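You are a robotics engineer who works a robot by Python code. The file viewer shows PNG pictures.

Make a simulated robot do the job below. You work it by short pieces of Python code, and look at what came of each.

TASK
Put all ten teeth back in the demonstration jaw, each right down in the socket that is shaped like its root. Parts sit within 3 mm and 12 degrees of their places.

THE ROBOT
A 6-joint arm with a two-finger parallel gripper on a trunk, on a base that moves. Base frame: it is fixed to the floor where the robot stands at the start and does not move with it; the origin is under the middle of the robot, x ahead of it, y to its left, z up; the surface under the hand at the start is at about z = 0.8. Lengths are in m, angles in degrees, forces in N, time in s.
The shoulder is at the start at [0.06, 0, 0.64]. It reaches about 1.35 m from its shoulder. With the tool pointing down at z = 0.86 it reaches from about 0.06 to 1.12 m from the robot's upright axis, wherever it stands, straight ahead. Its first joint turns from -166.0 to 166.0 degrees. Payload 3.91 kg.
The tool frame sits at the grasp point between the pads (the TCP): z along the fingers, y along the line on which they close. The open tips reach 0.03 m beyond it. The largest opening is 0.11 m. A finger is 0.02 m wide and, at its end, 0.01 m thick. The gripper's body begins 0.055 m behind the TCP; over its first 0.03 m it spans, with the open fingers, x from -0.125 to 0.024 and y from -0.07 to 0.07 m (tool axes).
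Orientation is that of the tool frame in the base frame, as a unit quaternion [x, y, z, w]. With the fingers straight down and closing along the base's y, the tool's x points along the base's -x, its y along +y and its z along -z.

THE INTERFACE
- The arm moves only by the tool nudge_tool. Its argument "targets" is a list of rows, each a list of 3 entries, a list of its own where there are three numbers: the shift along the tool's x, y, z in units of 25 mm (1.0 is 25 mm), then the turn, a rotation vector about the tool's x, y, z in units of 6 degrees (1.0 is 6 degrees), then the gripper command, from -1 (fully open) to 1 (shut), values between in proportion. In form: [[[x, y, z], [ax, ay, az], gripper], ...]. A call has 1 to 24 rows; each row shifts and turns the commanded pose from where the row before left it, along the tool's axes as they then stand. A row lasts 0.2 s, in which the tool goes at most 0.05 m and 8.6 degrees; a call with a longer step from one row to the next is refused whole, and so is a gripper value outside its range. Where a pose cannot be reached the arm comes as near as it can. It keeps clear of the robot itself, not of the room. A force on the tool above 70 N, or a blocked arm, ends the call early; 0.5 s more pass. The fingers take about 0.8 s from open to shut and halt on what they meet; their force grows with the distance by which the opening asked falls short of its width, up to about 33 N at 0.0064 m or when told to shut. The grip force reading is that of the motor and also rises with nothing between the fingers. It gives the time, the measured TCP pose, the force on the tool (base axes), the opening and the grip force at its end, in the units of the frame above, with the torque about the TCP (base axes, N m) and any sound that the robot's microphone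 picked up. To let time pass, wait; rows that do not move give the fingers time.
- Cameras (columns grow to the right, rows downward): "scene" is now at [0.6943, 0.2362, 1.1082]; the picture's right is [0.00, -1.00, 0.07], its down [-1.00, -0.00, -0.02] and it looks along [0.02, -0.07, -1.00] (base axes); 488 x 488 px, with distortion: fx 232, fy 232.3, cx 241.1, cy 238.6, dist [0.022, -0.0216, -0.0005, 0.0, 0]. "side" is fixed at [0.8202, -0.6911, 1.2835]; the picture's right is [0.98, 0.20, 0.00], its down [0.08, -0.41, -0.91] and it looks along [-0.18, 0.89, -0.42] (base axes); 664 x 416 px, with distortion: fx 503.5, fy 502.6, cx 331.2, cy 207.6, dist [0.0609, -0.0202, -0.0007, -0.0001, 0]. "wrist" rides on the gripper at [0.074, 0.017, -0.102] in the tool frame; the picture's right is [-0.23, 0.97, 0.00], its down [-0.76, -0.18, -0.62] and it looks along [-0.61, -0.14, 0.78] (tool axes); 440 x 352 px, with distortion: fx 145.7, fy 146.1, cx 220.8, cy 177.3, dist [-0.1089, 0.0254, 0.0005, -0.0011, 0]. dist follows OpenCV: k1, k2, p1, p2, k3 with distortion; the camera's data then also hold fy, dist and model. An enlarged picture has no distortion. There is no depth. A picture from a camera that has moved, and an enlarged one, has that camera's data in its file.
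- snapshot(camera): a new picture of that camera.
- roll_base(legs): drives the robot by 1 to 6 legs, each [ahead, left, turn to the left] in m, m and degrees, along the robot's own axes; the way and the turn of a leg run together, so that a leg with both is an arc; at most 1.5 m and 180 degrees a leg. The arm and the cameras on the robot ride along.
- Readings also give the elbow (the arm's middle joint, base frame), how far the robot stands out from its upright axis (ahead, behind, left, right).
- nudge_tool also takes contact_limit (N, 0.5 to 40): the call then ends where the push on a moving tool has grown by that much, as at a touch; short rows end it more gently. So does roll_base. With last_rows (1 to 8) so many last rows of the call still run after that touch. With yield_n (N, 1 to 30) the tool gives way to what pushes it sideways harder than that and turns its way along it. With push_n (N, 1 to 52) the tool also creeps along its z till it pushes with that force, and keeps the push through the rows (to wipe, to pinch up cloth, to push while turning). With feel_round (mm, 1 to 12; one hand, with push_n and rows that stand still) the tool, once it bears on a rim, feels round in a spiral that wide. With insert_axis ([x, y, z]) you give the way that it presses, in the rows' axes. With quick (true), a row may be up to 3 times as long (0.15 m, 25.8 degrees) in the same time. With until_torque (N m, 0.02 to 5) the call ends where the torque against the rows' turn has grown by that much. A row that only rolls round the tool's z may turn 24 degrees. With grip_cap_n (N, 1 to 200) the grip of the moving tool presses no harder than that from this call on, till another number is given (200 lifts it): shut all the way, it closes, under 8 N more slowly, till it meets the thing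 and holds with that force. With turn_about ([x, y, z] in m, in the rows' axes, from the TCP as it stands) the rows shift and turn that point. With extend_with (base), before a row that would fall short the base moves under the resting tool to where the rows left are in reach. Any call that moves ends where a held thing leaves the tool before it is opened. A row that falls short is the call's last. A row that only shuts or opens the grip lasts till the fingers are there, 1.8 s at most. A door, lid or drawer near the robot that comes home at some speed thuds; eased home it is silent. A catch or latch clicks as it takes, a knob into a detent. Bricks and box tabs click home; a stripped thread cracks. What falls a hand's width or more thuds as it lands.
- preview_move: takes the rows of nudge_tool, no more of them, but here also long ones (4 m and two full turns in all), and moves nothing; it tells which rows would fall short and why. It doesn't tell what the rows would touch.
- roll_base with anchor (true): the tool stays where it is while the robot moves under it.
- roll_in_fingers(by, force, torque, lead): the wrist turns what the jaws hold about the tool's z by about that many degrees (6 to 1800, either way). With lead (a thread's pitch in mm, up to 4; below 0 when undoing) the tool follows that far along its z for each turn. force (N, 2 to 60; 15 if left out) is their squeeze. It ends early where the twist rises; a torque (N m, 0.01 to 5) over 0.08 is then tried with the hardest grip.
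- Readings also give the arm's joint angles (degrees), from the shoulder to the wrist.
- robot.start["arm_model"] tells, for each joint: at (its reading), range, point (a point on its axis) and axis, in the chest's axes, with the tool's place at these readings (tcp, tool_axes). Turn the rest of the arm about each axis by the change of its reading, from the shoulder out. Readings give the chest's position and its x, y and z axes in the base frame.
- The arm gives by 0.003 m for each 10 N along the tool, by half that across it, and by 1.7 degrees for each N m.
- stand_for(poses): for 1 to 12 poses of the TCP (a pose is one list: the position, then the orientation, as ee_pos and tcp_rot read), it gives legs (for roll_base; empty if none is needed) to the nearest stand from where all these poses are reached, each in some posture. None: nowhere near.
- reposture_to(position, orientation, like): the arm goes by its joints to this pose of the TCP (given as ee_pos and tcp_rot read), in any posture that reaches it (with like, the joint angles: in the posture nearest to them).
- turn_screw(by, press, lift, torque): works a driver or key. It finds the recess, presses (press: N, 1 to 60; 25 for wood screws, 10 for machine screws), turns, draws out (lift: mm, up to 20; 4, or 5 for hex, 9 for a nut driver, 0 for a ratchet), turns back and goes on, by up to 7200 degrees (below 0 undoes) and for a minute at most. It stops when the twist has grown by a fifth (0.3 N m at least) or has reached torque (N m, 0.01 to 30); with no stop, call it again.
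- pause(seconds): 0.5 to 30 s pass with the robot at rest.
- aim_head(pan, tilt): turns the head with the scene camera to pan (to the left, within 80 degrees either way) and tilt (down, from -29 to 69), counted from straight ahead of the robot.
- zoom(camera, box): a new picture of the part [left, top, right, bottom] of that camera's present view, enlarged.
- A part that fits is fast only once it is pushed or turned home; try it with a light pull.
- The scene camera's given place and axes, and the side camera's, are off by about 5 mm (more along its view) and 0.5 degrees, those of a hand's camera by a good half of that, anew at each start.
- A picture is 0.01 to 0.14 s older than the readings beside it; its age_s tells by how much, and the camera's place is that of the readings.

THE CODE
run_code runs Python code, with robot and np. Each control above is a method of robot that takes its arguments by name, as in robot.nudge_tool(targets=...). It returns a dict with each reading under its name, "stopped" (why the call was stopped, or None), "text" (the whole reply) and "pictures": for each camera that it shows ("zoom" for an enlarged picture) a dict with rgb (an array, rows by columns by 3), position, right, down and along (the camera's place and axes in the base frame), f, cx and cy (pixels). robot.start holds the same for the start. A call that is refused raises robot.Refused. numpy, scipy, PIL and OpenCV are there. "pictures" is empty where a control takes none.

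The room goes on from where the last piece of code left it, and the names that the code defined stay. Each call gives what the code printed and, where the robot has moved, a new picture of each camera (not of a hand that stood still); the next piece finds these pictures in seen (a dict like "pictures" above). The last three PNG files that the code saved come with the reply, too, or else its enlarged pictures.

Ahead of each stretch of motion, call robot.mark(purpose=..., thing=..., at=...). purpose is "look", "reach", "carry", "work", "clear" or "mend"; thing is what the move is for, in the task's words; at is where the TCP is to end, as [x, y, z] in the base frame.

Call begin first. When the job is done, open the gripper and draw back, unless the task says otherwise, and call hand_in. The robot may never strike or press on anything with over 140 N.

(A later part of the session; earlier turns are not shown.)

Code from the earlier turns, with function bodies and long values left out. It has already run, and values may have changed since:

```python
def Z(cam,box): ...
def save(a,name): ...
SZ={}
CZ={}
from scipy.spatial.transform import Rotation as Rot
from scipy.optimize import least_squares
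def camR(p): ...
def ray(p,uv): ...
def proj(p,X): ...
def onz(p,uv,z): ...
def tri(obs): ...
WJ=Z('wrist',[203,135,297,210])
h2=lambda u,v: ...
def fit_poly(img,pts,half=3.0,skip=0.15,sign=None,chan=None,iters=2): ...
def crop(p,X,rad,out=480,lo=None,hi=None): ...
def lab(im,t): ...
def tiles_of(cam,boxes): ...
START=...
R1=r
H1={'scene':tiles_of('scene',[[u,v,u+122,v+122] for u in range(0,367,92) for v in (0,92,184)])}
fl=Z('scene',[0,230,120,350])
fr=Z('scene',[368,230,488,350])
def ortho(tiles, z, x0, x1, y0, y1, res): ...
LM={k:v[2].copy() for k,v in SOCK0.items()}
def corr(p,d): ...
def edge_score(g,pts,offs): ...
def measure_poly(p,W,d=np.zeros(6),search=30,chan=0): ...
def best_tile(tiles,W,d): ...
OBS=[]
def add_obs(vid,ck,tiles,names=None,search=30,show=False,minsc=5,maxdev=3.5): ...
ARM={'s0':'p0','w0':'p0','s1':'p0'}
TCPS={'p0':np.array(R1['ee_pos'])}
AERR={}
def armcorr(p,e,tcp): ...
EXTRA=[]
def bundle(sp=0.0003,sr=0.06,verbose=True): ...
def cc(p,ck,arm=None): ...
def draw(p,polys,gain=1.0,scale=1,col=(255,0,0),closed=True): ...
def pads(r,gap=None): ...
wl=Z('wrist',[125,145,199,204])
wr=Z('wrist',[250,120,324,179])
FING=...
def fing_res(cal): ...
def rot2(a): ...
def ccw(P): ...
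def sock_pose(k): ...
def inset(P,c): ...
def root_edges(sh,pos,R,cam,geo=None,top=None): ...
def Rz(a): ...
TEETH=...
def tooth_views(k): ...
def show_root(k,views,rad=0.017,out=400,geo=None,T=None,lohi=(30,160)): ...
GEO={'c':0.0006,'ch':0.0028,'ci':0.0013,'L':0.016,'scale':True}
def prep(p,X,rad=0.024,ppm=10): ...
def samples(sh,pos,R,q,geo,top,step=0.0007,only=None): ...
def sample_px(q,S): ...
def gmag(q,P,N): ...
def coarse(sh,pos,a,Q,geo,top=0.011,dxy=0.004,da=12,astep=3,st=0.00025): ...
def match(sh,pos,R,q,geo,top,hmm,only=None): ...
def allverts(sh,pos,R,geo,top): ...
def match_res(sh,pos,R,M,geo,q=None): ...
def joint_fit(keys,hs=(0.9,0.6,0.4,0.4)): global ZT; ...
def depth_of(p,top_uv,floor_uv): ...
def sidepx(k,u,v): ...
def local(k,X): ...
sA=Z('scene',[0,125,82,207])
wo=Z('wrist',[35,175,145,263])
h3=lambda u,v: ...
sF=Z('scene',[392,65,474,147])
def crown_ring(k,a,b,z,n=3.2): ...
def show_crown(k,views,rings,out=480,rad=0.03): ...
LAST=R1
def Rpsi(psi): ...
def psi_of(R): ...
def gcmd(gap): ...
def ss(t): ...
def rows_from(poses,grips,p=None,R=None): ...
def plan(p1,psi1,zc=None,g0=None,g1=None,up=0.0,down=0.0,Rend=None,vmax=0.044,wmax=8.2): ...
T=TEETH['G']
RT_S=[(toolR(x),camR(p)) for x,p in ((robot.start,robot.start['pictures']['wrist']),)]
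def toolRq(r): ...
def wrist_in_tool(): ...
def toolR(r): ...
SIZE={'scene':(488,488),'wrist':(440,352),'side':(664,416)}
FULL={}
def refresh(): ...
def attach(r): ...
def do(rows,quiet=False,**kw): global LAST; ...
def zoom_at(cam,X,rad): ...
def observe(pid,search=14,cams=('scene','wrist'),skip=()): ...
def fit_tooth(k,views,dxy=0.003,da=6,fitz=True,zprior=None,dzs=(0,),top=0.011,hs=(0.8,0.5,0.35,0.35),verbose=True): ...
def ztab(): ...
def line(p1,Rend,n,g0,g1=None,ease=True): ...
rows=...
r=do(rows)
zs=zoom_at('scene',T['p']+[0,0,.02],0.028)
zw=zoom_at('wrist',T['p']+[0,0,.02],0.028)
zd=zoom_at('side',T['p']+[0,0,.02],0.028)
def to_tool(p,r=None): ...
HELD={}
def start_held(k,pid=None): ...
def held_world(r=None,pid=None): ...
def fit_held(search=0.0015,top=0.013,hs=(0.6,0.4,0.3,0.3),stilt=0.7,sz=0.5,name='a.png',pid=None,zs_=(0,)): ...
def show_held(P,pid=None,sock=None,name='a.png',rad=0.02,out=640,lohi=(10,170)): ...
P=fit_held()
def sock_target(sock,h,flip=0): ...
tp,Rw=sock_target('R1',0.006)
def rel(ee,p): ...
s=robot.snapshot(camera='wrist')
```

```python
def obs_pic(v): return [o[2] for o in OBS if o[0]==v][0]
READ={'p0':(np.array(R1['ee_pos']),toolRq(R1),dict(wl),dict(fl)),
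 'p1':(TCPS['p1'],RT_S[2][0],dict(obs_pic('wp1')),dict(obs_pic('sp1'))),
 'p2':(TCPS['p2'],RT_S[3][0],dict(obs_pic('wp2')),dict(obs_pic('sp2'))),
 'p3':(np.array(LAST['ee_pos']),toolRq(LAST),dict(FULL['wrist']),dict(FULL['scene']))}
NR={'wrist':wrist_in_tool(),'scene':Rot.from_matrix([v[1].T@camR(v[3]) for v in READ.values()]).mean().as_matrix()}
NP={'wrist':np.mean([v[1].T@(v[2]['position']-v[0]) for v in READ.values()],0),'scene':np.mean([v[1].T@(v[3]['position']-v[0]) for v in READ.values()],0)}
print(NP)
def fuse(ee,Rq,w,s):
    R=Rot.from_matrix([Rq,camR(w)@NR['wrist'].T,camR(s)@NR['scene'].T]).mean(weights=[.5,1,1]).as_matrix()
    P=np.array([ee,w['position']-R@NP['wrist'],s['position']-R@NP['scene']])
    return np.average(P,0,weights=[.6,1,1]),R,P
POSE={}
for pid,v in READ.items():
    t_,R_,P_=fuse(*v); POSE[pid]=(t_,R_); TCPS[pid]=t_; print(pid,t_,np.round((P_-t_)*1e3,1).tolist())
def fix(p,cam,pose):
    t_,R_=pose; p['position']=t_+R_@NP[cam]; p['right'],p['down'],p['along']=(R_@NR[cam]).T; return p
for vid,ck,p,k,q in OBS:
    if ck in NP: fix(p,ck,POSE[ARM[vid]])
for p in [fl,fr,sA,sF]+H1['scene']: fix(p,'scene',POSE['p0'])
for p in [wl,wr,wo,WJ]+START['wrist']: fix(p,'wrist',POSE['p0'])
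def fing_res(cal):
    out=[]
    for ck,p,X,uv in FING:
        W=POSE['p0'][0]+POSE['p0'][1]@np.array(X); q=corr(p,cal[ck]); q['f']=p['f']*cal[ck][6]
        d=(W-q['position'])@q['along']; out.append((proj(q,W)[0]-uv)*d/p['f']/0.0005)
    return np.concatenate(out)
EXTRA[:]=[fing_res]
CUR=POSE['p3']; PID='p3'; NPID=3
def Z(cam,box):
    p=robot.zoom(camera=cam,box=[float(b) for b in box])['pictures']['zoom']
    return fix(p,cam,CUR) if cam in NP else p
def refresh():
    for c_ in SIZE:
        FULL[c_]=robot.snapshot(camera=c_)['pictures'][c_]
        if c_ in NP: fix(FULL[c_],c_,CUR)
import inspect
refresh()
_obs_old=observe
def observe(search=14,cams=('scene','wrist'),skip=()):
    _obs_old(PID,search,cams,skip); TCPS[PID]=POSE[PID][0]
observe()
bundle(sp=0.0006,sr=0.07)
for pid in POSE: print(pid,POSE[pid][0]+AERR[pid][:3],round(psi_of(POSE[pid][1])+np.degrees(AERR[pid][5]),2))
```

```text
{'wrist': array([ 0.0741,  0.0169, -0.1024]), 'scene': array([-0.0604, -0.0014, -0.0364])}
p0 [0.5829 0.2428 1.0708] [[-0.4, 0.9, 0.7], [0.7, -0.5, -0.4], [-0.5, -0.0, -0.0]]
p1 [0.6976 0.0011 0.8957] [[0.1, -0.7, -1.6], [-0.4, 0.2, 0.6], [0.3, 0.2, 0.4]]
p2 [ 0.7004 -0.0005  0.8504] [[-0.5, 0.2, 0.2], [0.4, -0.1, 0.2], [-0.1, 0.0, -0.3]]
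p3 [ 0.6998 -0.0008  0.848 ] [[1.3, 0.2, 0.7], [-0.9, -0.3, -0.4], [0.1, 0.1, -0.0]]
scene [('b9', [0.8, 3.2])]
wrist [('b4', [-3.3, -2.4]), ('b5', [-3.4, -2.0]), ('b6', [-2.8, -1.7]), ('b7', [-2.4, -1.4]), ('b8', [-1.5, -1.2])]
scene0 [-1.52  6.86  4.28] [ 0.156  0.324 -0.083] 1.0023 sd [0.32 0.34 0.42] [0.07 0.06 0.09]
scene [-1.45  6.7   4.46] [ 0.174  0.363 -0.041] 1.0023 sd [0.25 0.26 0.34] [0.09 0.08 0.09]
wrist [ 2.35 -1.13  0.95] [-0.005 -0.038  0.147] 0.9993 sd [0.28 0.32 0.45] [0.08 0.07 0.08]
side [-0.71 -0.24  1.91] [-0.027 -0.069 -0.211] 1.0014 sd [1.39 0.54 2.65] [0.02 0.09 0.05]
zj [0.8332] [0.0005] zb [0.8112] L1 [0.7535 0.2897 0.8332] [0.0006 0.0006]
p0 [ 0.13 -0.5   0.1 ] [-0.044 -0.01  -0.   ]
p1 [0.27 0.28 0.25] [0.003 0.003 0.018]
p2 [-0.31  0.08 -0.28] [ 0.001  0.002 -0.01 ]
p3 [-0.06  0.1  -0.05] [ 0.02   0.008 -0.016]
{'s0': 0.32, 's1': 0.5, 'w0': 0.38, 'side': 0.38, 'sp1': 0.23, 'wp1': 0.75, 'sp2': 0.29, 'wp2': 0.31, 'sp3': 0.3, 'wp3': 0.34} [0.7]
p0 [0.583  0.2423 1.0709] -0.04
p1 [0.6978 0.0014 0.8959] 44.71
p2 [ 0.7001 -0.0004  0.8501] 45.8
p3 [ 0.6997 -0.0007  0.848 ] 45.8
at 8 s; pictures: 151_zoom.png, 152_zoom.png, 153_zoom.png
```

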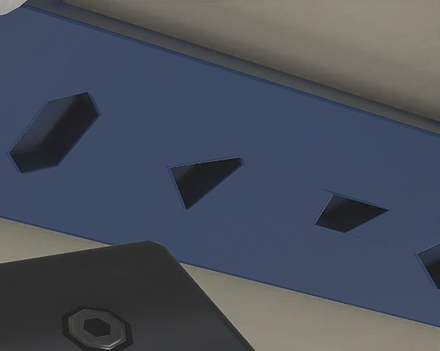

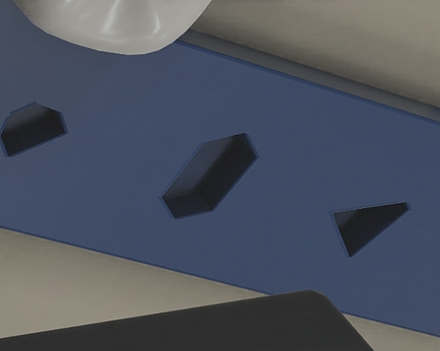

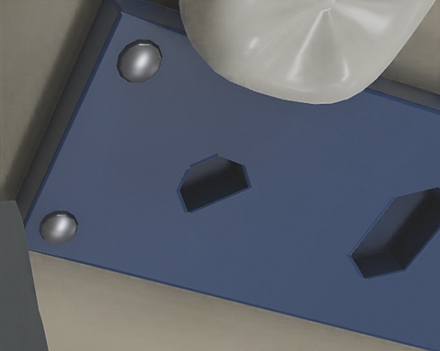

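```python
def est(pid=None):
    pid=pid or PID; t_,R_=POSE[pid]
    if pid in AERR: return t_+AERR[pid][:3],Rot.from_rotvec(AERR[pid][3:]).as_matrix()@R_
    return t_,R_
def register(r):
    global LAST,CUR,PID,NPID
    w=robot.snapshot(camera='wrist')['pictures']['wrist']; s=robot.snapshot(camera='scene')['pictures']['scene']
    t_,R_,_=fuse(np.array(r['ee_pos']),toolRq(r),w,s); NPID+=1; PID='p%d'%NPID; CUR=(t_,R_); POSE[PID]=CUR; TCPS[PID]=t_; LAST=r
    FULL['wrist']=fix(w,'wrist',CUR); FULL['scene']=fix(s,'scene',CUR)
def report(r):
    t_,R_=est()
    print(PID,'t',r['t'],'pos',t_,'psi',round(psi_of(R_),2),'tilt',np.round(np.degrees(R_[:2,2]),2),'F',r['force'],'gap',r['finger_gap'],'grip',r['grasp_force'],'stopped',r['stopped'])
    extra={k:v for k,v in r.items() if (k not in R1 or k=='cut short') and not k.startswith('joints allow')}
    if extra: print('   ',extra)
def do(rows,**kw):
    r=robot.nudge_tool(targets=rows,**kw); register(r); report(r); return r
def rows_from(poses,grips,p=None,R=None):
    if p is None: p,R=est()
    rows=[]
    for (p2,R2),g in zip(poses,grips):
        rows.append([(R.T@(p2-p)/0.025).tolist(),(np.degrees(Rot.from_matrix(R.T@R2).as_rotvec())/6).tolist(),float(g)]); p,R=p2,R2
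    return rows
def line(p1,Rend,n,g0,g1=None,ease=True,lead=1.7):
    p0,Rs=est(); dv=Rot.from_matrix(Rs.T@Rend).as_rotvec(); g1=g0 if g1 is None else g1
    t=np.arange(1,n+1)/n; s=ss(t) if ease else t; sl=ss(t*lead) if ease else t
    poses=[(np.r_[p0[:2]+(p1-p0)[:2]*a,p0[2]+(p1-p0)[2]*b],Rs@Rot.from_rotvec(dv*a).as_matrix()) for a,b in zip(sl,s)]
    return rows_from(poses,g0+(g1-g0)*t)
def plan(p1,Rend,zc,g0,g1,psi1=None,rise=0.0,sink=0.0,vmax=0.044,wmax=8.3,gwin=(0.3,0.7)):
    """rise straight by `rise`, arc over at height zc, and come down straight over the last `sink`"""
    p0,Rs=est(); psi0=psi_of(Rs); p1=np.array(p1,float); ps=psi_of(Rend)
    psi1=psi0+(ps-psi0+180)%360-180 if psi1 is None else ps+360*round((psi1-ps)/360)
    tilt0=Rot.from_matrix(Rpsi(psi0).T@Rs).as_rotvec(); tilt1=Rot.from_matrix(Rpsi(psi1).T@Rend).as_rotvec()
    D=max(np.linalg.norm((p1-p0)[:2])/vmax,abs(psi1-psi0)/wmax)
    for extra in np.arange(2,12,.25):
        Th=D+extra; ta=2.0                       # rows for crossing, and for its ramps
        Tu=max(2.5,abs(zc-p0[2])/0.020); Td=max(3.0,abs(zc-p1[2])/0.014)
        tt=np.linspace(0,1,200)
        s0=0 if rise<=0 else Tu*tt[np.argmax(ss(tt)*abs(zc-p0[2])>=min(rise,abs(zc-p0[2])*.98))]
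        s1=0 if sink<=0 else Td*tt[np.argmax(ss(tt)*abs(zc-p1[2])>=min(sink,abs(zc-p1[2])*.98))]
        tot=s0+Th+s1; n=int(np.ceil(tot)); t=np.arange(1,n+1)*tot/n; u=np.clip((t-s0)/Th,0,1); a=min(.5,ta/Th)
        s=np.where(u<a,u*u/(2*a),np.where(u>1-a,1-a-(1-u)**2/(2*a),u-a/2))/(1-a)
        z=p0[2]+(zc-p0[2])*ss(t/min(Tu,tot))+(p1[2]-zc)*ss((t-tot+min(Td,tot))/min(Td,tot))
        poses=[(np.r_[p0[:2]+(p1-p0)[:2]*si,zi],Rpsi(psi0+(psi1-psi0)*si)@Rot.from_rotvec(tilt0+(tilt1-tilt0)*si).as_matrix()) for si,zi in zip(s,z)]
        rows=rows_from(poses,g0+(g1-g0)*ss((u-gwin[0])/(gwin[1]-gwin[0])))
        if max(np.linalg.norm(r[0])*.025 for r in rows)<=0.049 and max(np.linalg.norm(r[1])*6 for r in rows)<=8.55: return rows,poses
def to_tool(p):
    t,R=CUR; q=dict(p); q['position']=R.T@(p['position']-t)
    for a in('right','down','along'): q[a]=R.T@np.array(p[a])
    return q
def start_held(k):
    t,R=est(); T=TEETH[k]
    HELD.clear(); HELD.update(k=k,sh=T['sh'],p=R.T@(T['p']-t),R=R.T@Rz(T['a']))
    HELD['p0']=HELD['p'].copy(); HELD['R0']=HELD['R'].copy()
def held_world(r=None,pid=None):
    t,R=est(); return t+R@HELD['p'],R@HELD['R']
def show_held(P,sock=None,name='a.png',rad=0.02,out=640,lohi=(10,170)):
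    X,R=held_world(); zd=zoom_at('side',X+[0,0,.008],0.028); ims=[]
    for p in [cc(P[0],'scene',PID),cc(P[1],'wrist',PID),cc(zd,'side')]:
        q=crop(p,X+[0,0,.005],rad,out,*lohi)
        q['rgb']=draw(q,[np.array([a,b]) for _,a,b in root_edges(HELD['sh'],X,R,q['position'])],closed=False,col=(0,255,0))
        if sock: q['rgb']=draw(q,[LM[sock]],col=(0,200,255))
        ims.append(q['rgb'])
    save(np.hstack(ims),name)
T['p'][2]=ztab()
fit_tooth('G',[cc(SZ['G'],'side'),cc(CZ['G'],'scene0','p0')],fitz=False,dxy=0.002,da=4)
start_held('G'); P=fit_held(); show_held(P)
tp,Rw=sock_target('R1',0.006); print(tp,psi_of(Rw),np.degrees(Rw[:2,2]))
```

```text
G moved [ 1.05 -0.46 -0.15] 0.14 -> [700.22  -0.7  799.06 136.09] sd [0.02 0.03 0.02 0.21] cost 55.3 [57, 71]
in hand [ 0.12  0.03 49.04  0.13  0.27  0.98] first [-0.16 -0.55 48.92] sd [0.06 0.05 0.08 0.39 0.65 0.22] cost 8.0 [42, 44]
[0.7608 0.2655 0.8882] 121.87252049036483 [-0.5476  0.209 ]
at 8 s; pictures: a.png
```

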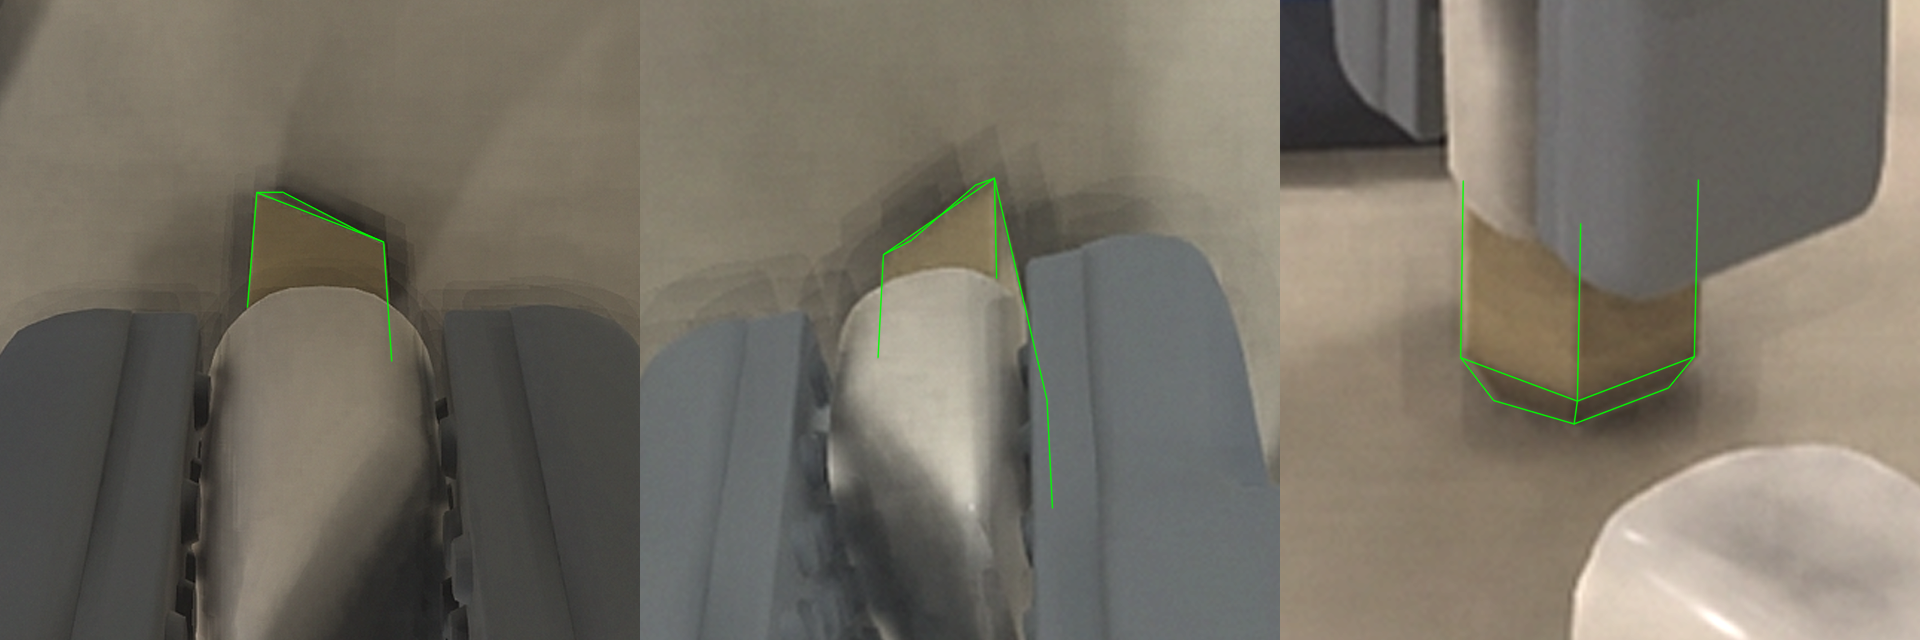

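```python
rows,poses=plan(tp,Rw,0.915,1,1,rise=0.02,sink=0.004)
print(len(rows),np.array([p for p,_ in poses]))
robot.mark(purpose='carry',thing='central incisor (trapezoid root)',at=(tp-[0,0,0.021]).tolist())
r=do(rows); print(tp,psi_of(Rw))
refresh(); observe(skip=['R1']); bundle(sp=0.0006,sr=0.07)
P=fit_held(); show_held(P,'R1')
def misalign(sock,flip=0):
    X,R=held_world(); c,a,_=sock_pose(sock); t,Rt=est(); d=X-np.r_[c,LM[sock][0,2]]
    print('root - socket: world',np.round(d*1e3,2),'tool',np.round(Rt.T@d*1e3,2),'turn',np.round(np.degrees(Rot.from_matrix(R@Rz(a+flip).T).as_rotvec()),2))
misalign('R1')
```

```text
14 [[ 0.6997 -0.0007  0.8608]
 [ 0.7004  0.0024  0.8875]
 [ 0.7039  0.0176  0.9104]
 [ 0.7099  0.0435  0.915 ]
 [ 0.7162  0.0708  0.915 ]
 [ 0.7224  0.098   0.915 ]
 [ 0.7287  0.1253  0.915 ]
 [ 0.7349  0.1525  0.915 ]
 [ 0.7412  0.1798  0.915 ]
 [ 0.7474  0.207   0.915 ]
 [ 0.7537  0.2342  0.9147]
 [ 0.7587  0.2561  0.9065]
 [ 0.7608  0.2652  0.8944]
 [ 0.7608  0.2655  0.8882]]
p4 t 9.9 pos [0.7108 0.055  0.9159] psi 61.65 tilt [-0.1  -0.02] F [-0.5, 0.2, 0.4] gap 0.0007 grip 0.1 stopped stopped in row 7: the held thing left the tool; the commanded pose is now the measured one
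    {'heard': 'thud', 'stopped in row 7': 'the held thing left the tool; the commanded pose is now the measured one'}
[0.7608 0.2655 0.8882] 121.87252049036483
scene [('b7', [-4.5, 5.1]), ('b8', [-2.6, 4.2]), ('b9', [-2.5, 3.6])]
wrist [('b0', [3.5, 0.3]), ('b1', [3.2, 0.3]), ('b2', [3.0, 0.4]), ('b3', [3.0, 0.1]), ('b4', [2.5, 0.1]), ('b5', [2.3, 0.1]), ('b6', [2.4, -0.4])]
scene0 [-1.46  6.82  4.16] [ 0.135  0.327 -0.071] 1.0033 sd [0.32 0.34 0.38] [0.07 0.06 0.09]
scene [-1.41  6.65  4.25] [ 0.167  0.359 -0.026] 1.0033 sd [0.24 0.25 0.29] [0.08 0.07 0.09]
wrist [ 2.38 -1.2   0.96] [-0.006 -0.053  0.152] 0.9998 sd [0.27 0.3  0.44] [0.07 0.07 0.08]
side [-0.76 -0.23  2.45] [-0.027 -0.07  -0.207] 1.0014 sd [1.36 0.52 2.6 ] [0.02 0.09 0.05]
zj [0.8332] [0.0004] zb [0.8113] L1 [0.7534 0.2896 0.8332] [0.0005 0.0005]
p0 [ 0.07 -0.58  0.12] [-0.047 -0.02   0.012]
p1 [0.18 0.25 0.4 ] [0.009 0.005 0.028]
p2 [-0.34  0.01 -0.15] [0.018 0.008 0.007]
p3 [-0.09  0.03  0.08] [0.038 0.014 0.   ]
p4 [ 0.22  0.25 -0.44] [-0.047 -0.019 -0.059]
{'s0': 0.33, 's1': 0.55, 'w0': 0.39, 'side': 0.36, 'sp1': 0.23, 'wp1': 0.73, 'sp2': 0.25, 'wp2': 0.31, 'sp3': 0.31, 'wp3': 0.34, 'sp4': 0.25, 'wp4': 0.44} [0.74]
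in hand [-1.7   0.16 48.88  0.11  0.02  3.17] first [-0.16 -0.55 48.92] sd [0.27 0.13 0.5  0.67 0.68 0.87] cost 1.6 [8, 8]
root - socket: world [ -48.65 -208.62   33.33] tool [206.7  -56.45 -33.03] turn [ -0.33  -0.31 -62.47]
at 10 s; pictures: scene, wrist, side, a.png
```

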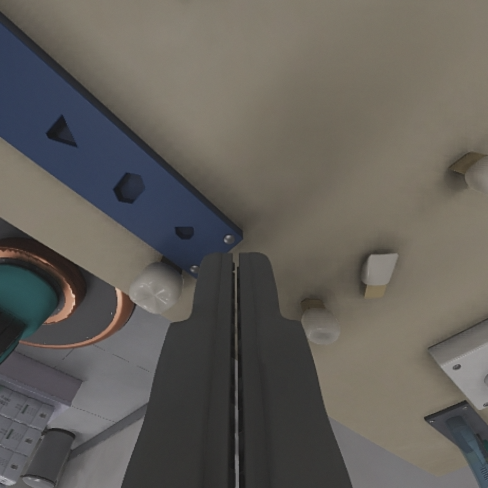

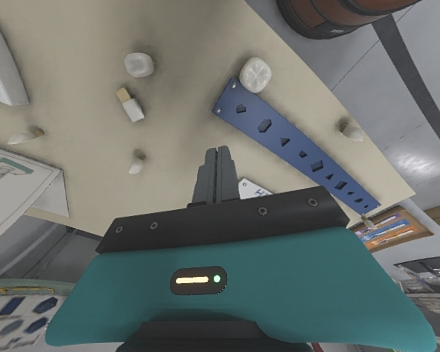

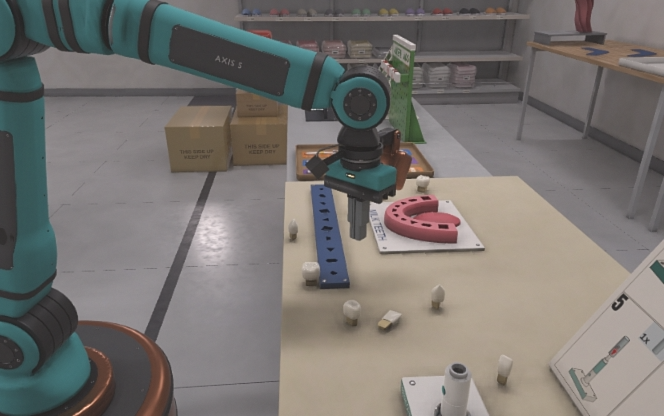

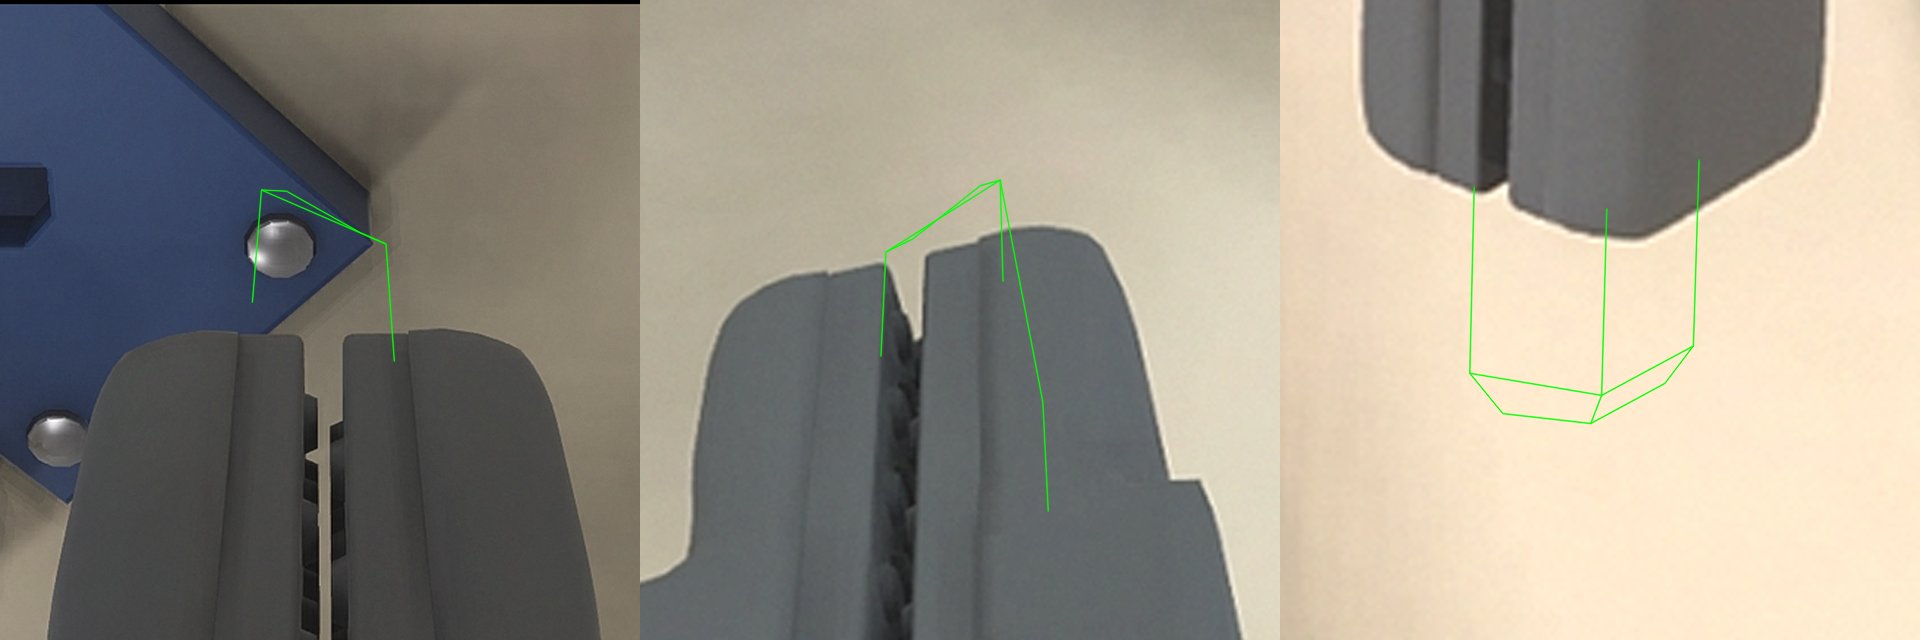

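```python
print(r['text'])
X,e=tri([(cc(FULL['scene'],'scene',PID),(378,275)),(cc(FULL['side'],'side'),(389,320)),(cc(FULL['wrist'],'wrist',PID),(131,104))]); print(X,e)
GV=[cc(zoom_at(c_,X,0.035),c_,PID if c_!='side' else None) for c_ in('scene','wrist','side')]
GC=[crop(p,X,0.032,640,10,200) for p in GV]
save(np.hstack([q['rgb'] for q in GC]),'a.png')
ims=[]
for k in 'HFIJ':
    TEETH[k]['p'][2]=ztab()
    V=[cc(zoom_at('side',TEETH[k]['p']+[0,0,.02],0.03),'side'),cc(SZ[k],'side')]
    ims.append(np.vstack([crop(p,TEETH[k]['p']+[0,0,.02],0.03,300)['rgb'] for p in V]))
save(np.hstack(ims),'b.png')
import os; print(sorted(os.listdir('.'))[-12:])
```

```text
t: 9.9
ee_pos: [0.7107, 0.0548, 0.915]
tcp_rot: [-0.513, 0.858, 0.0, -0.001]
force: [-0.5, 0.2, 0.4]
wrist_torque: [0.01, 0.0, -0.02]
finger_gap: 0.0007
grasp_force: 0.1
joint angles: [-4.9, 6.2, 0.0, 99.2, -0.1, 74.5, -56.8]
elbow: [0.1683, 0.0074, 1.224]
joints allow a turn about the tool's z of: [230.0, -110.0]
robot x, y, heading: [-0.0014, 0.0004, 0.1]
stands out: [0.793, 0.305, 0.305, 0.305]
chest position: [0.0619, 0.0004, 0.6388]
chest axes: [[1.0, 0.0001, -0.0033], [-0.0001, 1.0, 0.0001], [0.0033, -0.0001, 1.0]]
head pan, tilt: [-1.1, 29.7]
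heard: thud
stopped in row 7: the held thing left the tool; the commanded pose is now the measured one
[ 0.7785 -0.0545  0.8063] [0.0013931251547774515, 0.0002604126656662941, 0.0012453906161399414]
['.link', '.mark', '.new', '.shown', 'a.png', 'b.png', 'c.png', 'now.json', 'pics', 'printed.txt']
at 10 s; pictures: a.png, b.png
```

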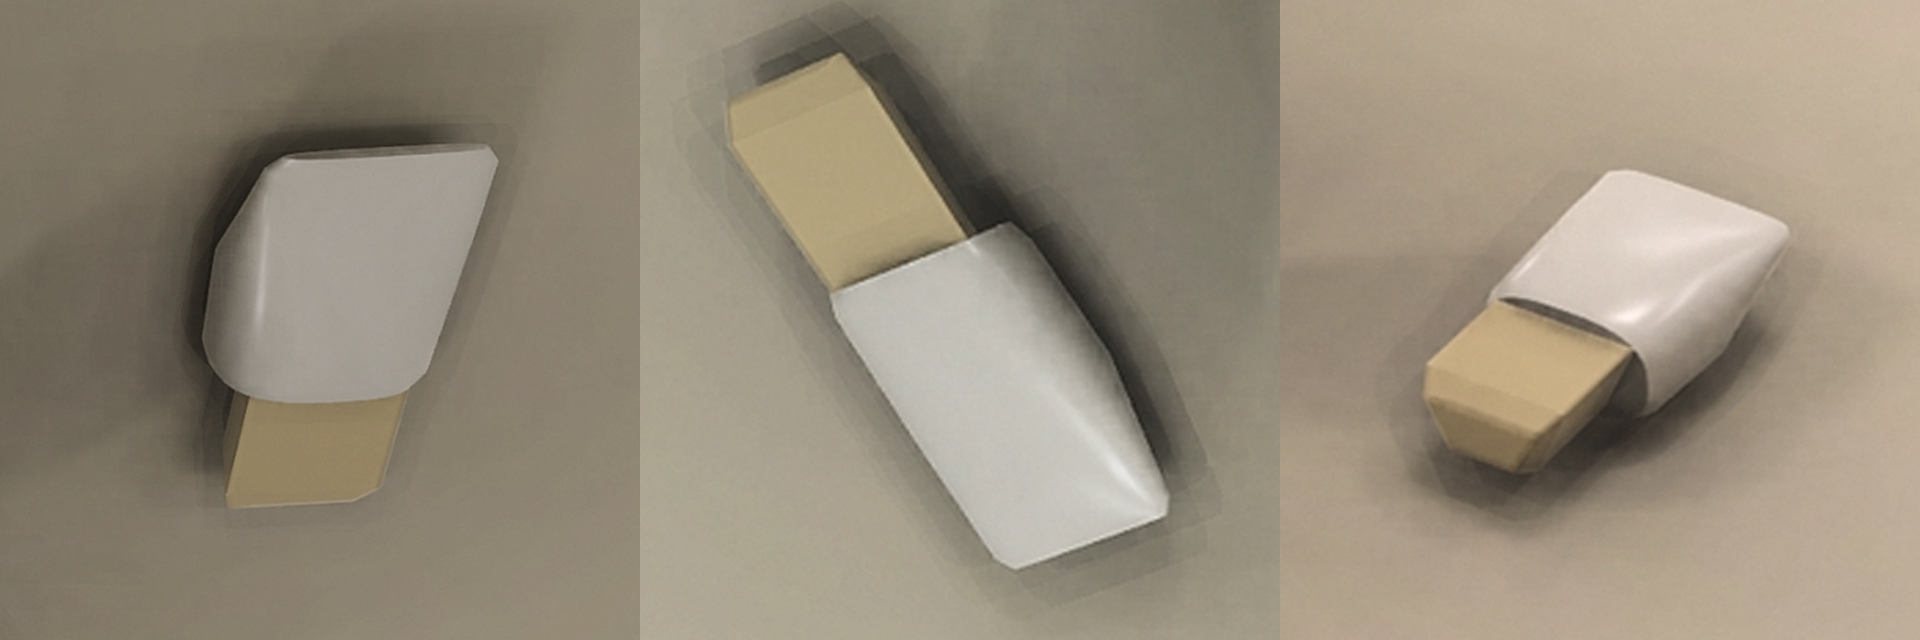

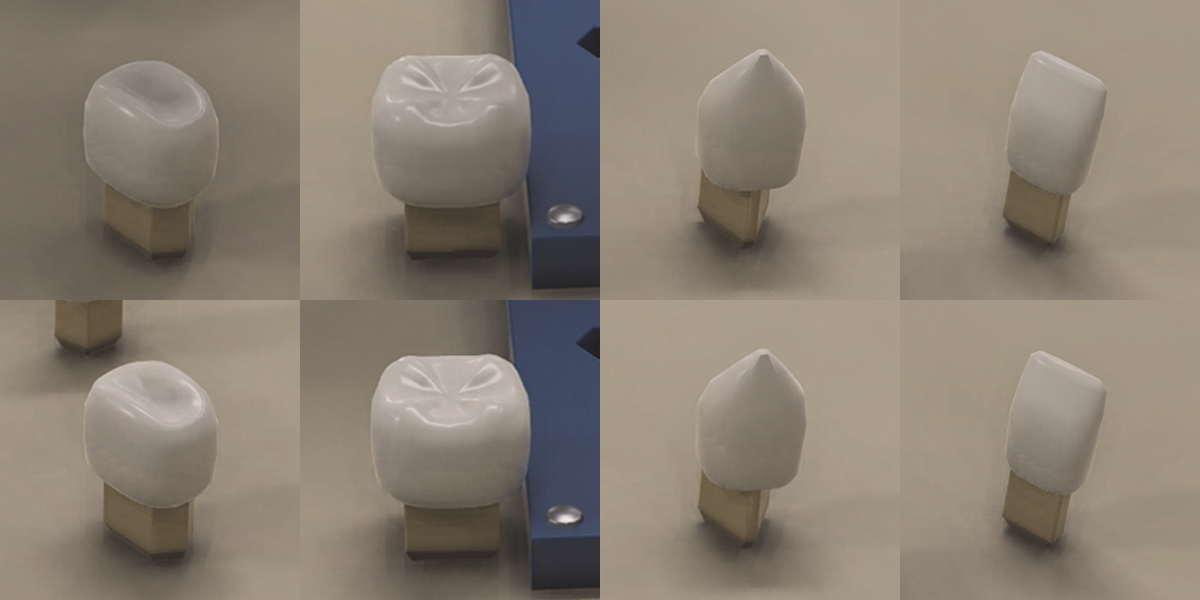

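```python
pts={'botL':((95,108),(146,400)),'botR':((198,55),(255,433)),'chL':((91,146),(149,366)),'chR':((228,87),(282,410)),'topL':((195,290),(219,300)),'topR':((328,238),(353,350))}
PW={}
for k,(w_,s_) in pts.items():
    PW[k],e=tri([(GC[1],w_),(GC[2],s_)]); print(k,PW[k],np.round(e,4))
up=(PW['topL']+PW['topR']-PW['chL']-PW['chR']); up/=np.linalg.norm(up)
tg=PW['topL']+PW['chL']-PW['topR']-PW['chR']; tg-=up*(tg@up); tg/=np.linalg.norm(tg); ou=np.cross(tg,up)
print(ou,tg,up)
RG=np.c_[ou,tg,up]; pG=(PW['chL']+PW['chR'])/2-ou*0.00392-up*0.0029
for k in PW: print(k,np.round((PW[k]-pG)@RG*1e3,2))
def fit6(sh,p,R,views,top=0.014,hs=(0.6,0.4,0.3),geo=False):
    Q=[prep(v,p+R[:,2]*.007) for v in views]; x=np.r_[p*1e3,0,0,0,GEO['c']*1e3,GEO['ch']*1e3,GEO['ci']*1e3]; x00=x.copy()
    RR=lambda y:Rot.from_rotvec(np.radians(y[3:6])).as_matrix()@R
    G=lambda y:dict(GEO,c=y[6]/1e3,ch=y[7]/1e3,ci=y[8]/1e3)
    for h in hs:
        Ms=[match(sh,x[:3]/1e3,RR(x),q,G(x),top,h) for q in Q]
        s=least_squares(lambda y:np.concatenate([match_res(sh,y[:3]/1e3,RR(y),M,G(y)) for M in Ms]+[(y[6:]-x00[6:])/(1 if geo else .005)]),x,loss='soft_l1',max_nfev=10); x=s.x
    print(np.round(x,2),s.cost); return x[:3]/1e3,RR(x)
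pG,RG=fit6('1',pG,RG,GV,geo=True); print(pG,RG)
def ring(cu,a,b,z,n=3.0,m=40):
    t=np.linspace(0,2*np.pi,m,endpoint=False)
    return np.c_[cu+a*np.sign(np.cos(t))*abs(np.cos(t))**(2/n),b*np.sign(np.sin(t))*abs(np.sin(t))**(2/n),np.full(m,z)]*1e-3
rings=[ring(0,5,9.5,15.5),ring(0,6.2,10.5,18),ring(0,6.2,10.5,29),ring(2.5,1.2,10.5,42),]
ims=[]
for q in GC:
    q=dict(q); q['rgb']=draw(q,[np.array([a,b]) for _,a,b in root_edges('1',pG,RG,q['position'])],closed=False,col=(0,255,0))
    ims.append(draw(q,[x@RG.T+pG for x in rings]))
save(np.hstack(ims),'a.png')
```

```text
botL [ 0.7679 -0.0757  0.8131] [0.0049 0.0049]
botR [ 0.7708 -0.0727  0.8033] [0.0036 0.0036]
chL [ 0.7685 -0.0737  0.8162] [0.0057 0.0057]
chR [ 0.7722 -0.0695  0.8034] [0.0046 0.0046]
topL [ 0.7735 -0.0623  0.8164] [0.0052 0.0052]
topR [ 0.778  -0.0574  0.8024] [0.0047 0.0047]
[-0.9021  0.4097 -0.1353] [-0.1081  0.089   0.9902] [ 0.4177  0.9079 -0.036 ]
botL [ 4.02  3.11 -1.95]
botR [ 3.94 -6.57  2.3 ]
chL [ 3.84  6.35 -0.04]
chR [ 4.   -6.35  5.84]
topL [ 4.    6.96 12.48]
topR [ 3.84 -6.96 19.28]
[772.76 -75.31 810.57   0.21   8.81   4.88   0.43   3.07   1.33] 6.605483387548876
[ 0.7728 -0.0753  0.8106] [[-0.9435  0.0376  0.3291]
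 [ 0.3312  0.0823  0.94  ]
 [ 0.0083  0.9959 -0.0901]]
at 10 s; pictures: a.png
```

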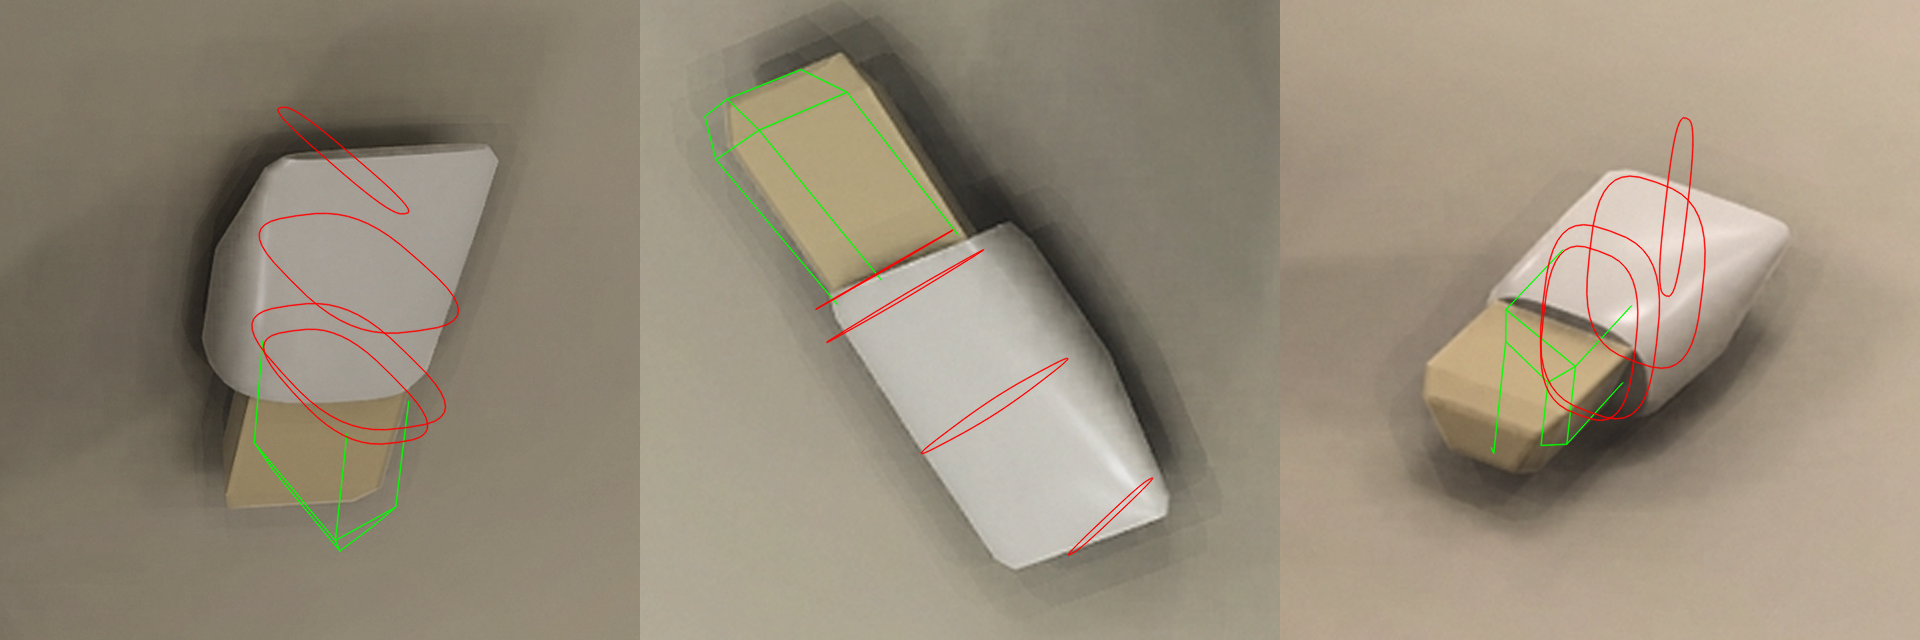

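```python
pts={'botL':((198,55),(146,400)),'botR':((95,108),(255,433)),'chL':((228,87),(149,366)),'chR':((91,146),(282,410)),'topL':((328,238),(219,300)),'topR':((195,290),(353,350))}
PW={}
for k,(w_,s_) in pts.items():
    PW[k],e=tri([(GC[1],w_),(GC[2],s_)]); print(k,PW[k],np.round(e,4))
up=(PW['topL']+PW['topR']-PW['chL']-PW['chR']); up/=np.linalg.norm(up)
tg=PW['topL']+PW['chL']-PW['topR']-PW['chR']; tg-=up*(tg@up); tg/=np.linalg.norm(tg); ou=np.cross(tg,up)
if ou[2]<0: tg=-tg; ou=-ou
RG=np.c_[ou,tg,up]; pG=(PW['chL']+PW['chR'])/2-ou*0.00392-up*0.0029
for k in PW: print(k,np.round((PW[k]-pG)@RG*1e3,2))
pG,RG=fit6('1',pG,RG,GV,geo=True); print(pG,RG)
ims=[]
for q in GC:
    q=dict(q); q['rgb']=draw(q,[np.array([a,b]) for _,a,b in root_edges('1',pG,RG,q['position'])],closed=False,col=(0,255,0))
    ims.append(draw(q,[x@RG.T+pG for x in rings]))
save(np.hstack(ims),'a.png')
```

```text
botL [ 0.7639 -0.0722  0.8077] [0.0008 0.0008]
botR [ 0.7749 -0.0763  0.8087] [0.0006 0.0006]
chL [ 0.7636 -0.0687  0.8092] [0.0007 0.0007]
chR [ 0.7772 -0.0746  0.8105] [0.0006 0.0006]
topL [ 0.7689 -0.0568  0.8091] [0.0005 0.0005]
topR [ 0.7827 -0.0631  0.8098] [0.0003 0.0003]
botL [ 2.1  -5.87 -0.19]
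botR [2.25 5.89 0.56]
chL [ 3.76 -7.43  2.78]
chR [4.08 7.43 3.02]
topL [ 4.08 -7.58 15.84]
topR [ 3.76  7.58 15.88]
[769.37 -75.14 806.45  -1.27  -1.2    1.25   0.47   3.83   1.71] 64.79124300187466
[ 0.7694 -0.0751  0.8064] [[-0.0695  0.9142  0.3992]
 [ 0.0792 -0.3939  0.9157]
 [ 0.9944  0.0952 -0.045 ]]
at 10 s; pictures: a.png
```

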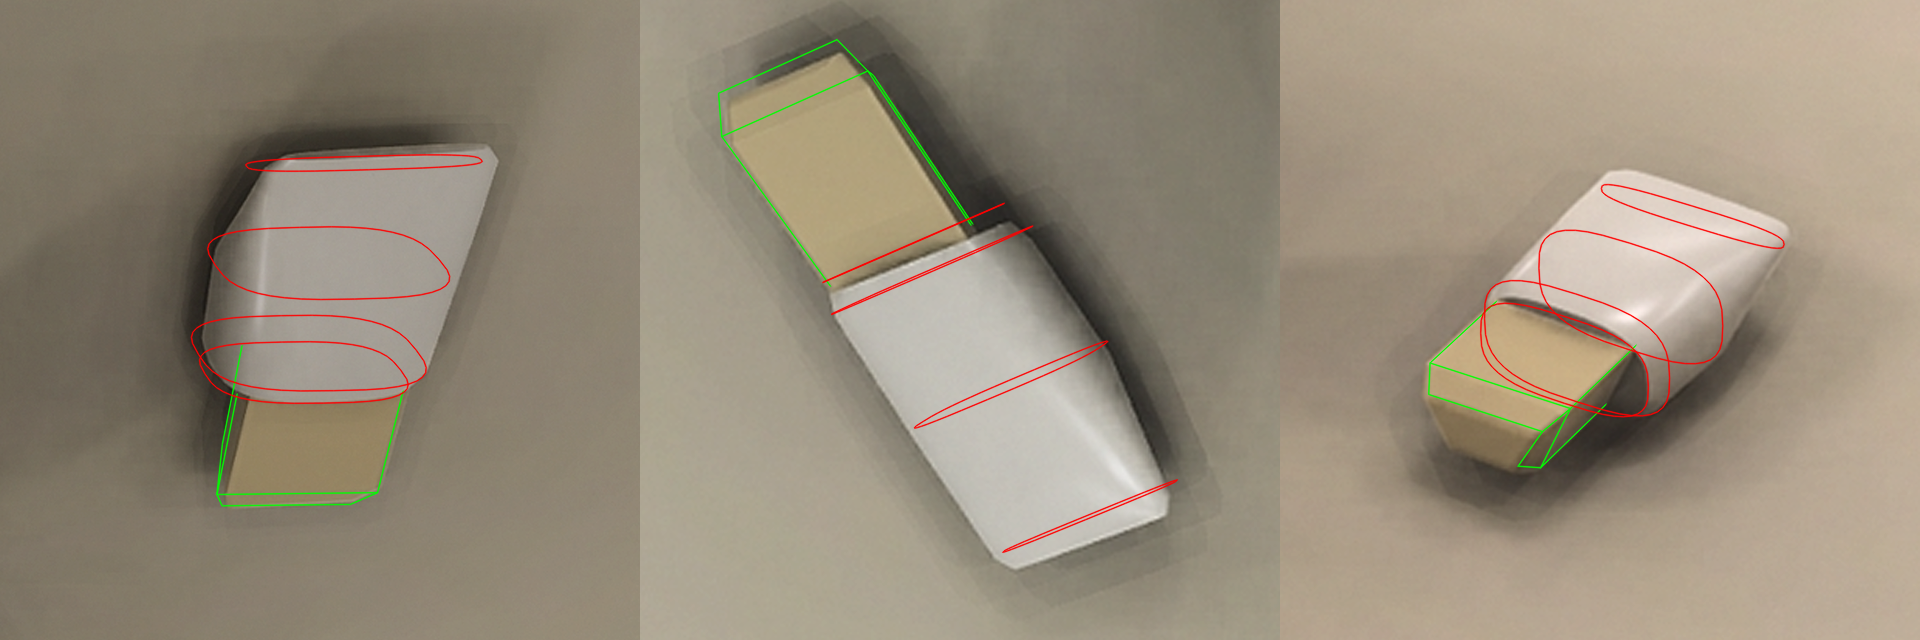

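```python
print(set(x[2] for x in rows))
GLY=(pG.copy(),RG.copy())
def now_views(k,cams=('scene','wrist'),rad=0.028):
    out=[]
    for c_ in cams:
        p=zoom_at(c_,TEETH[k]['p']+[0,0,.012],rad)
        if p is not None: out.append(cc(p,c_,PID if c_!='side' else None))
    return out
def old_views(k): return [cc(SZ[k],'side'),cc(CZ[k],'scene0','p0')]
T=TEETH['I']; T['p'][2]=ztab(); V=now_views('I')+old_views('I')
fit_tooth('I',V,fitz=False,dxy=0.004,da=6)
save(show_root('I',V,rad=0.03,out=480,lohi=(10,190)),'a.png')
GZ=0.0488
tgt=T['p']+[0,0,GZ]
rows,poses=plan(tgt,Rpsi(T['a']+90),0.912,gcmd(0.0007),gcmd(0.036),sink=0.035,gwin=(0,0.5))
print(np.array([np.r_[p,psi_of(R),x[2]] for (p,R),x in zip(poses,rows)]))
```

```text
{1.0}
I moved [-0.28 -0.75 -0.04] 0.7 -> [848.98   2.38 799.26 -72.23] sd [0.02 0.02 0.02 0.15] cost 131.1 [72, 29, 73, 56]
[[ 0.7172  0.0529  0.9143 59.6319  0.8746]
 [ 0.7357  0.0458  0.9124 53.7598  0.634 ]
 [ 0.761   0.0361  0.912  45.7054  0.4119]
 [ 0.7864  0.0263  0.912  37.6441  0.3455]
 [ 0.8118  0.0166  0.912  29.5829  0.3455]
 [ 0.8352  0.0077  0.9081 22.1444  0.3455]
 [ 0.8475  0.003   0.8929 18.2487  0.3455]
 [ 0.849   0.0024  0.8729 17.7688  0.3455]
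 [ 0.849   0.0024  0.8555 17.7688  0.3455]
 [ 0.849   0.0024  0.8481 17.7688  0.3455]]
at 10 s; pictures: a.png
```

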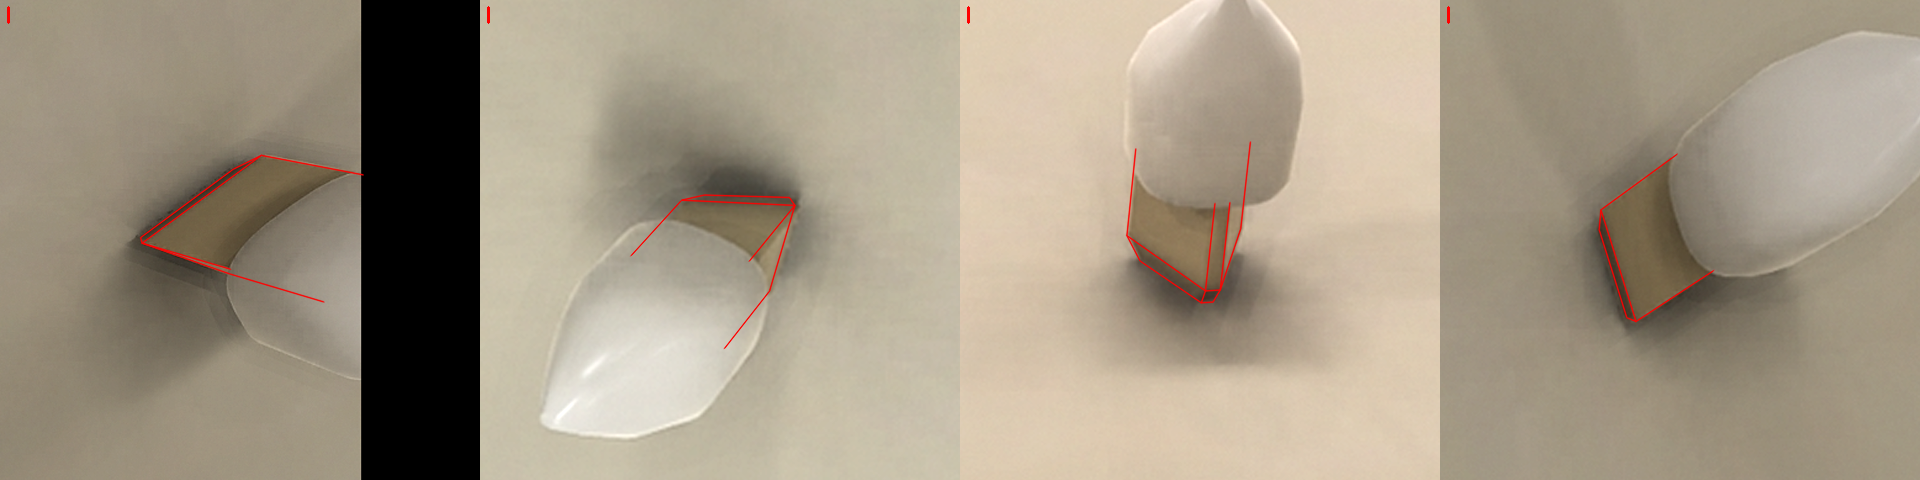

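```python
rows,poses=plan(tgt,Rpsi(T['a']+90),0.912,gcmd(0.0007),gcmd(0.036),sink=0.045,gwin=(0,0.5))
robot.mark(purpose='reach',thing='canine (triangular root)',at=tgt.tolist())
r=do(rows); print(tgt)
refresh()
def at_grasp(k,dxy=0.003,da=4):
    """tooth pose as the hand cameras see it now; returns its offset in the tool frame"""
    T=TEETH[k]; V=now_views(k,rad=0.024); keep=T['p'].copy()
    fit_tooth(k,V,dxy=dxy,da=da,dzs=(-.001,-.0005,0,.0005,.001),zprior=ztab(),top=0.013)
    t,R=est(); print('root in tool',np.round(R.T@(T['p']-t)*1e3,2),'turn',np.round(np.degrees(Rot.from_matrix(Rz(T['a'])@(Rz(psi_of(R))).T).as_rotvec()),2))
    save(show_root(k,V+now_views(k,('side',)),rad=0.026,out=620,lohi=(10,180)),'a.png')
at_grasp('I')
```

```text
p5 t 12.7 pos [0.8494 0.0017 0.8474] psi 17.6 tilt [-0.21  0.03] F [-0.3, -0.1, 0.1] gap 0.0356 grip 0.0 stopped None
[0.849  0.0024 0.8481]
I moved [ 0.64  0.09 -0.76] -0.67 -> [849.62   2.47 798.5  -72.9 ] sd [0.03 0.02 0.05 0.14] cost 60.4 [48, 46]
root in tool [-0.62  0.62 48.89] turn [ -0.   -0.  -90.5]
at 13 s; pictures: scene, wrist, side, a.png
```

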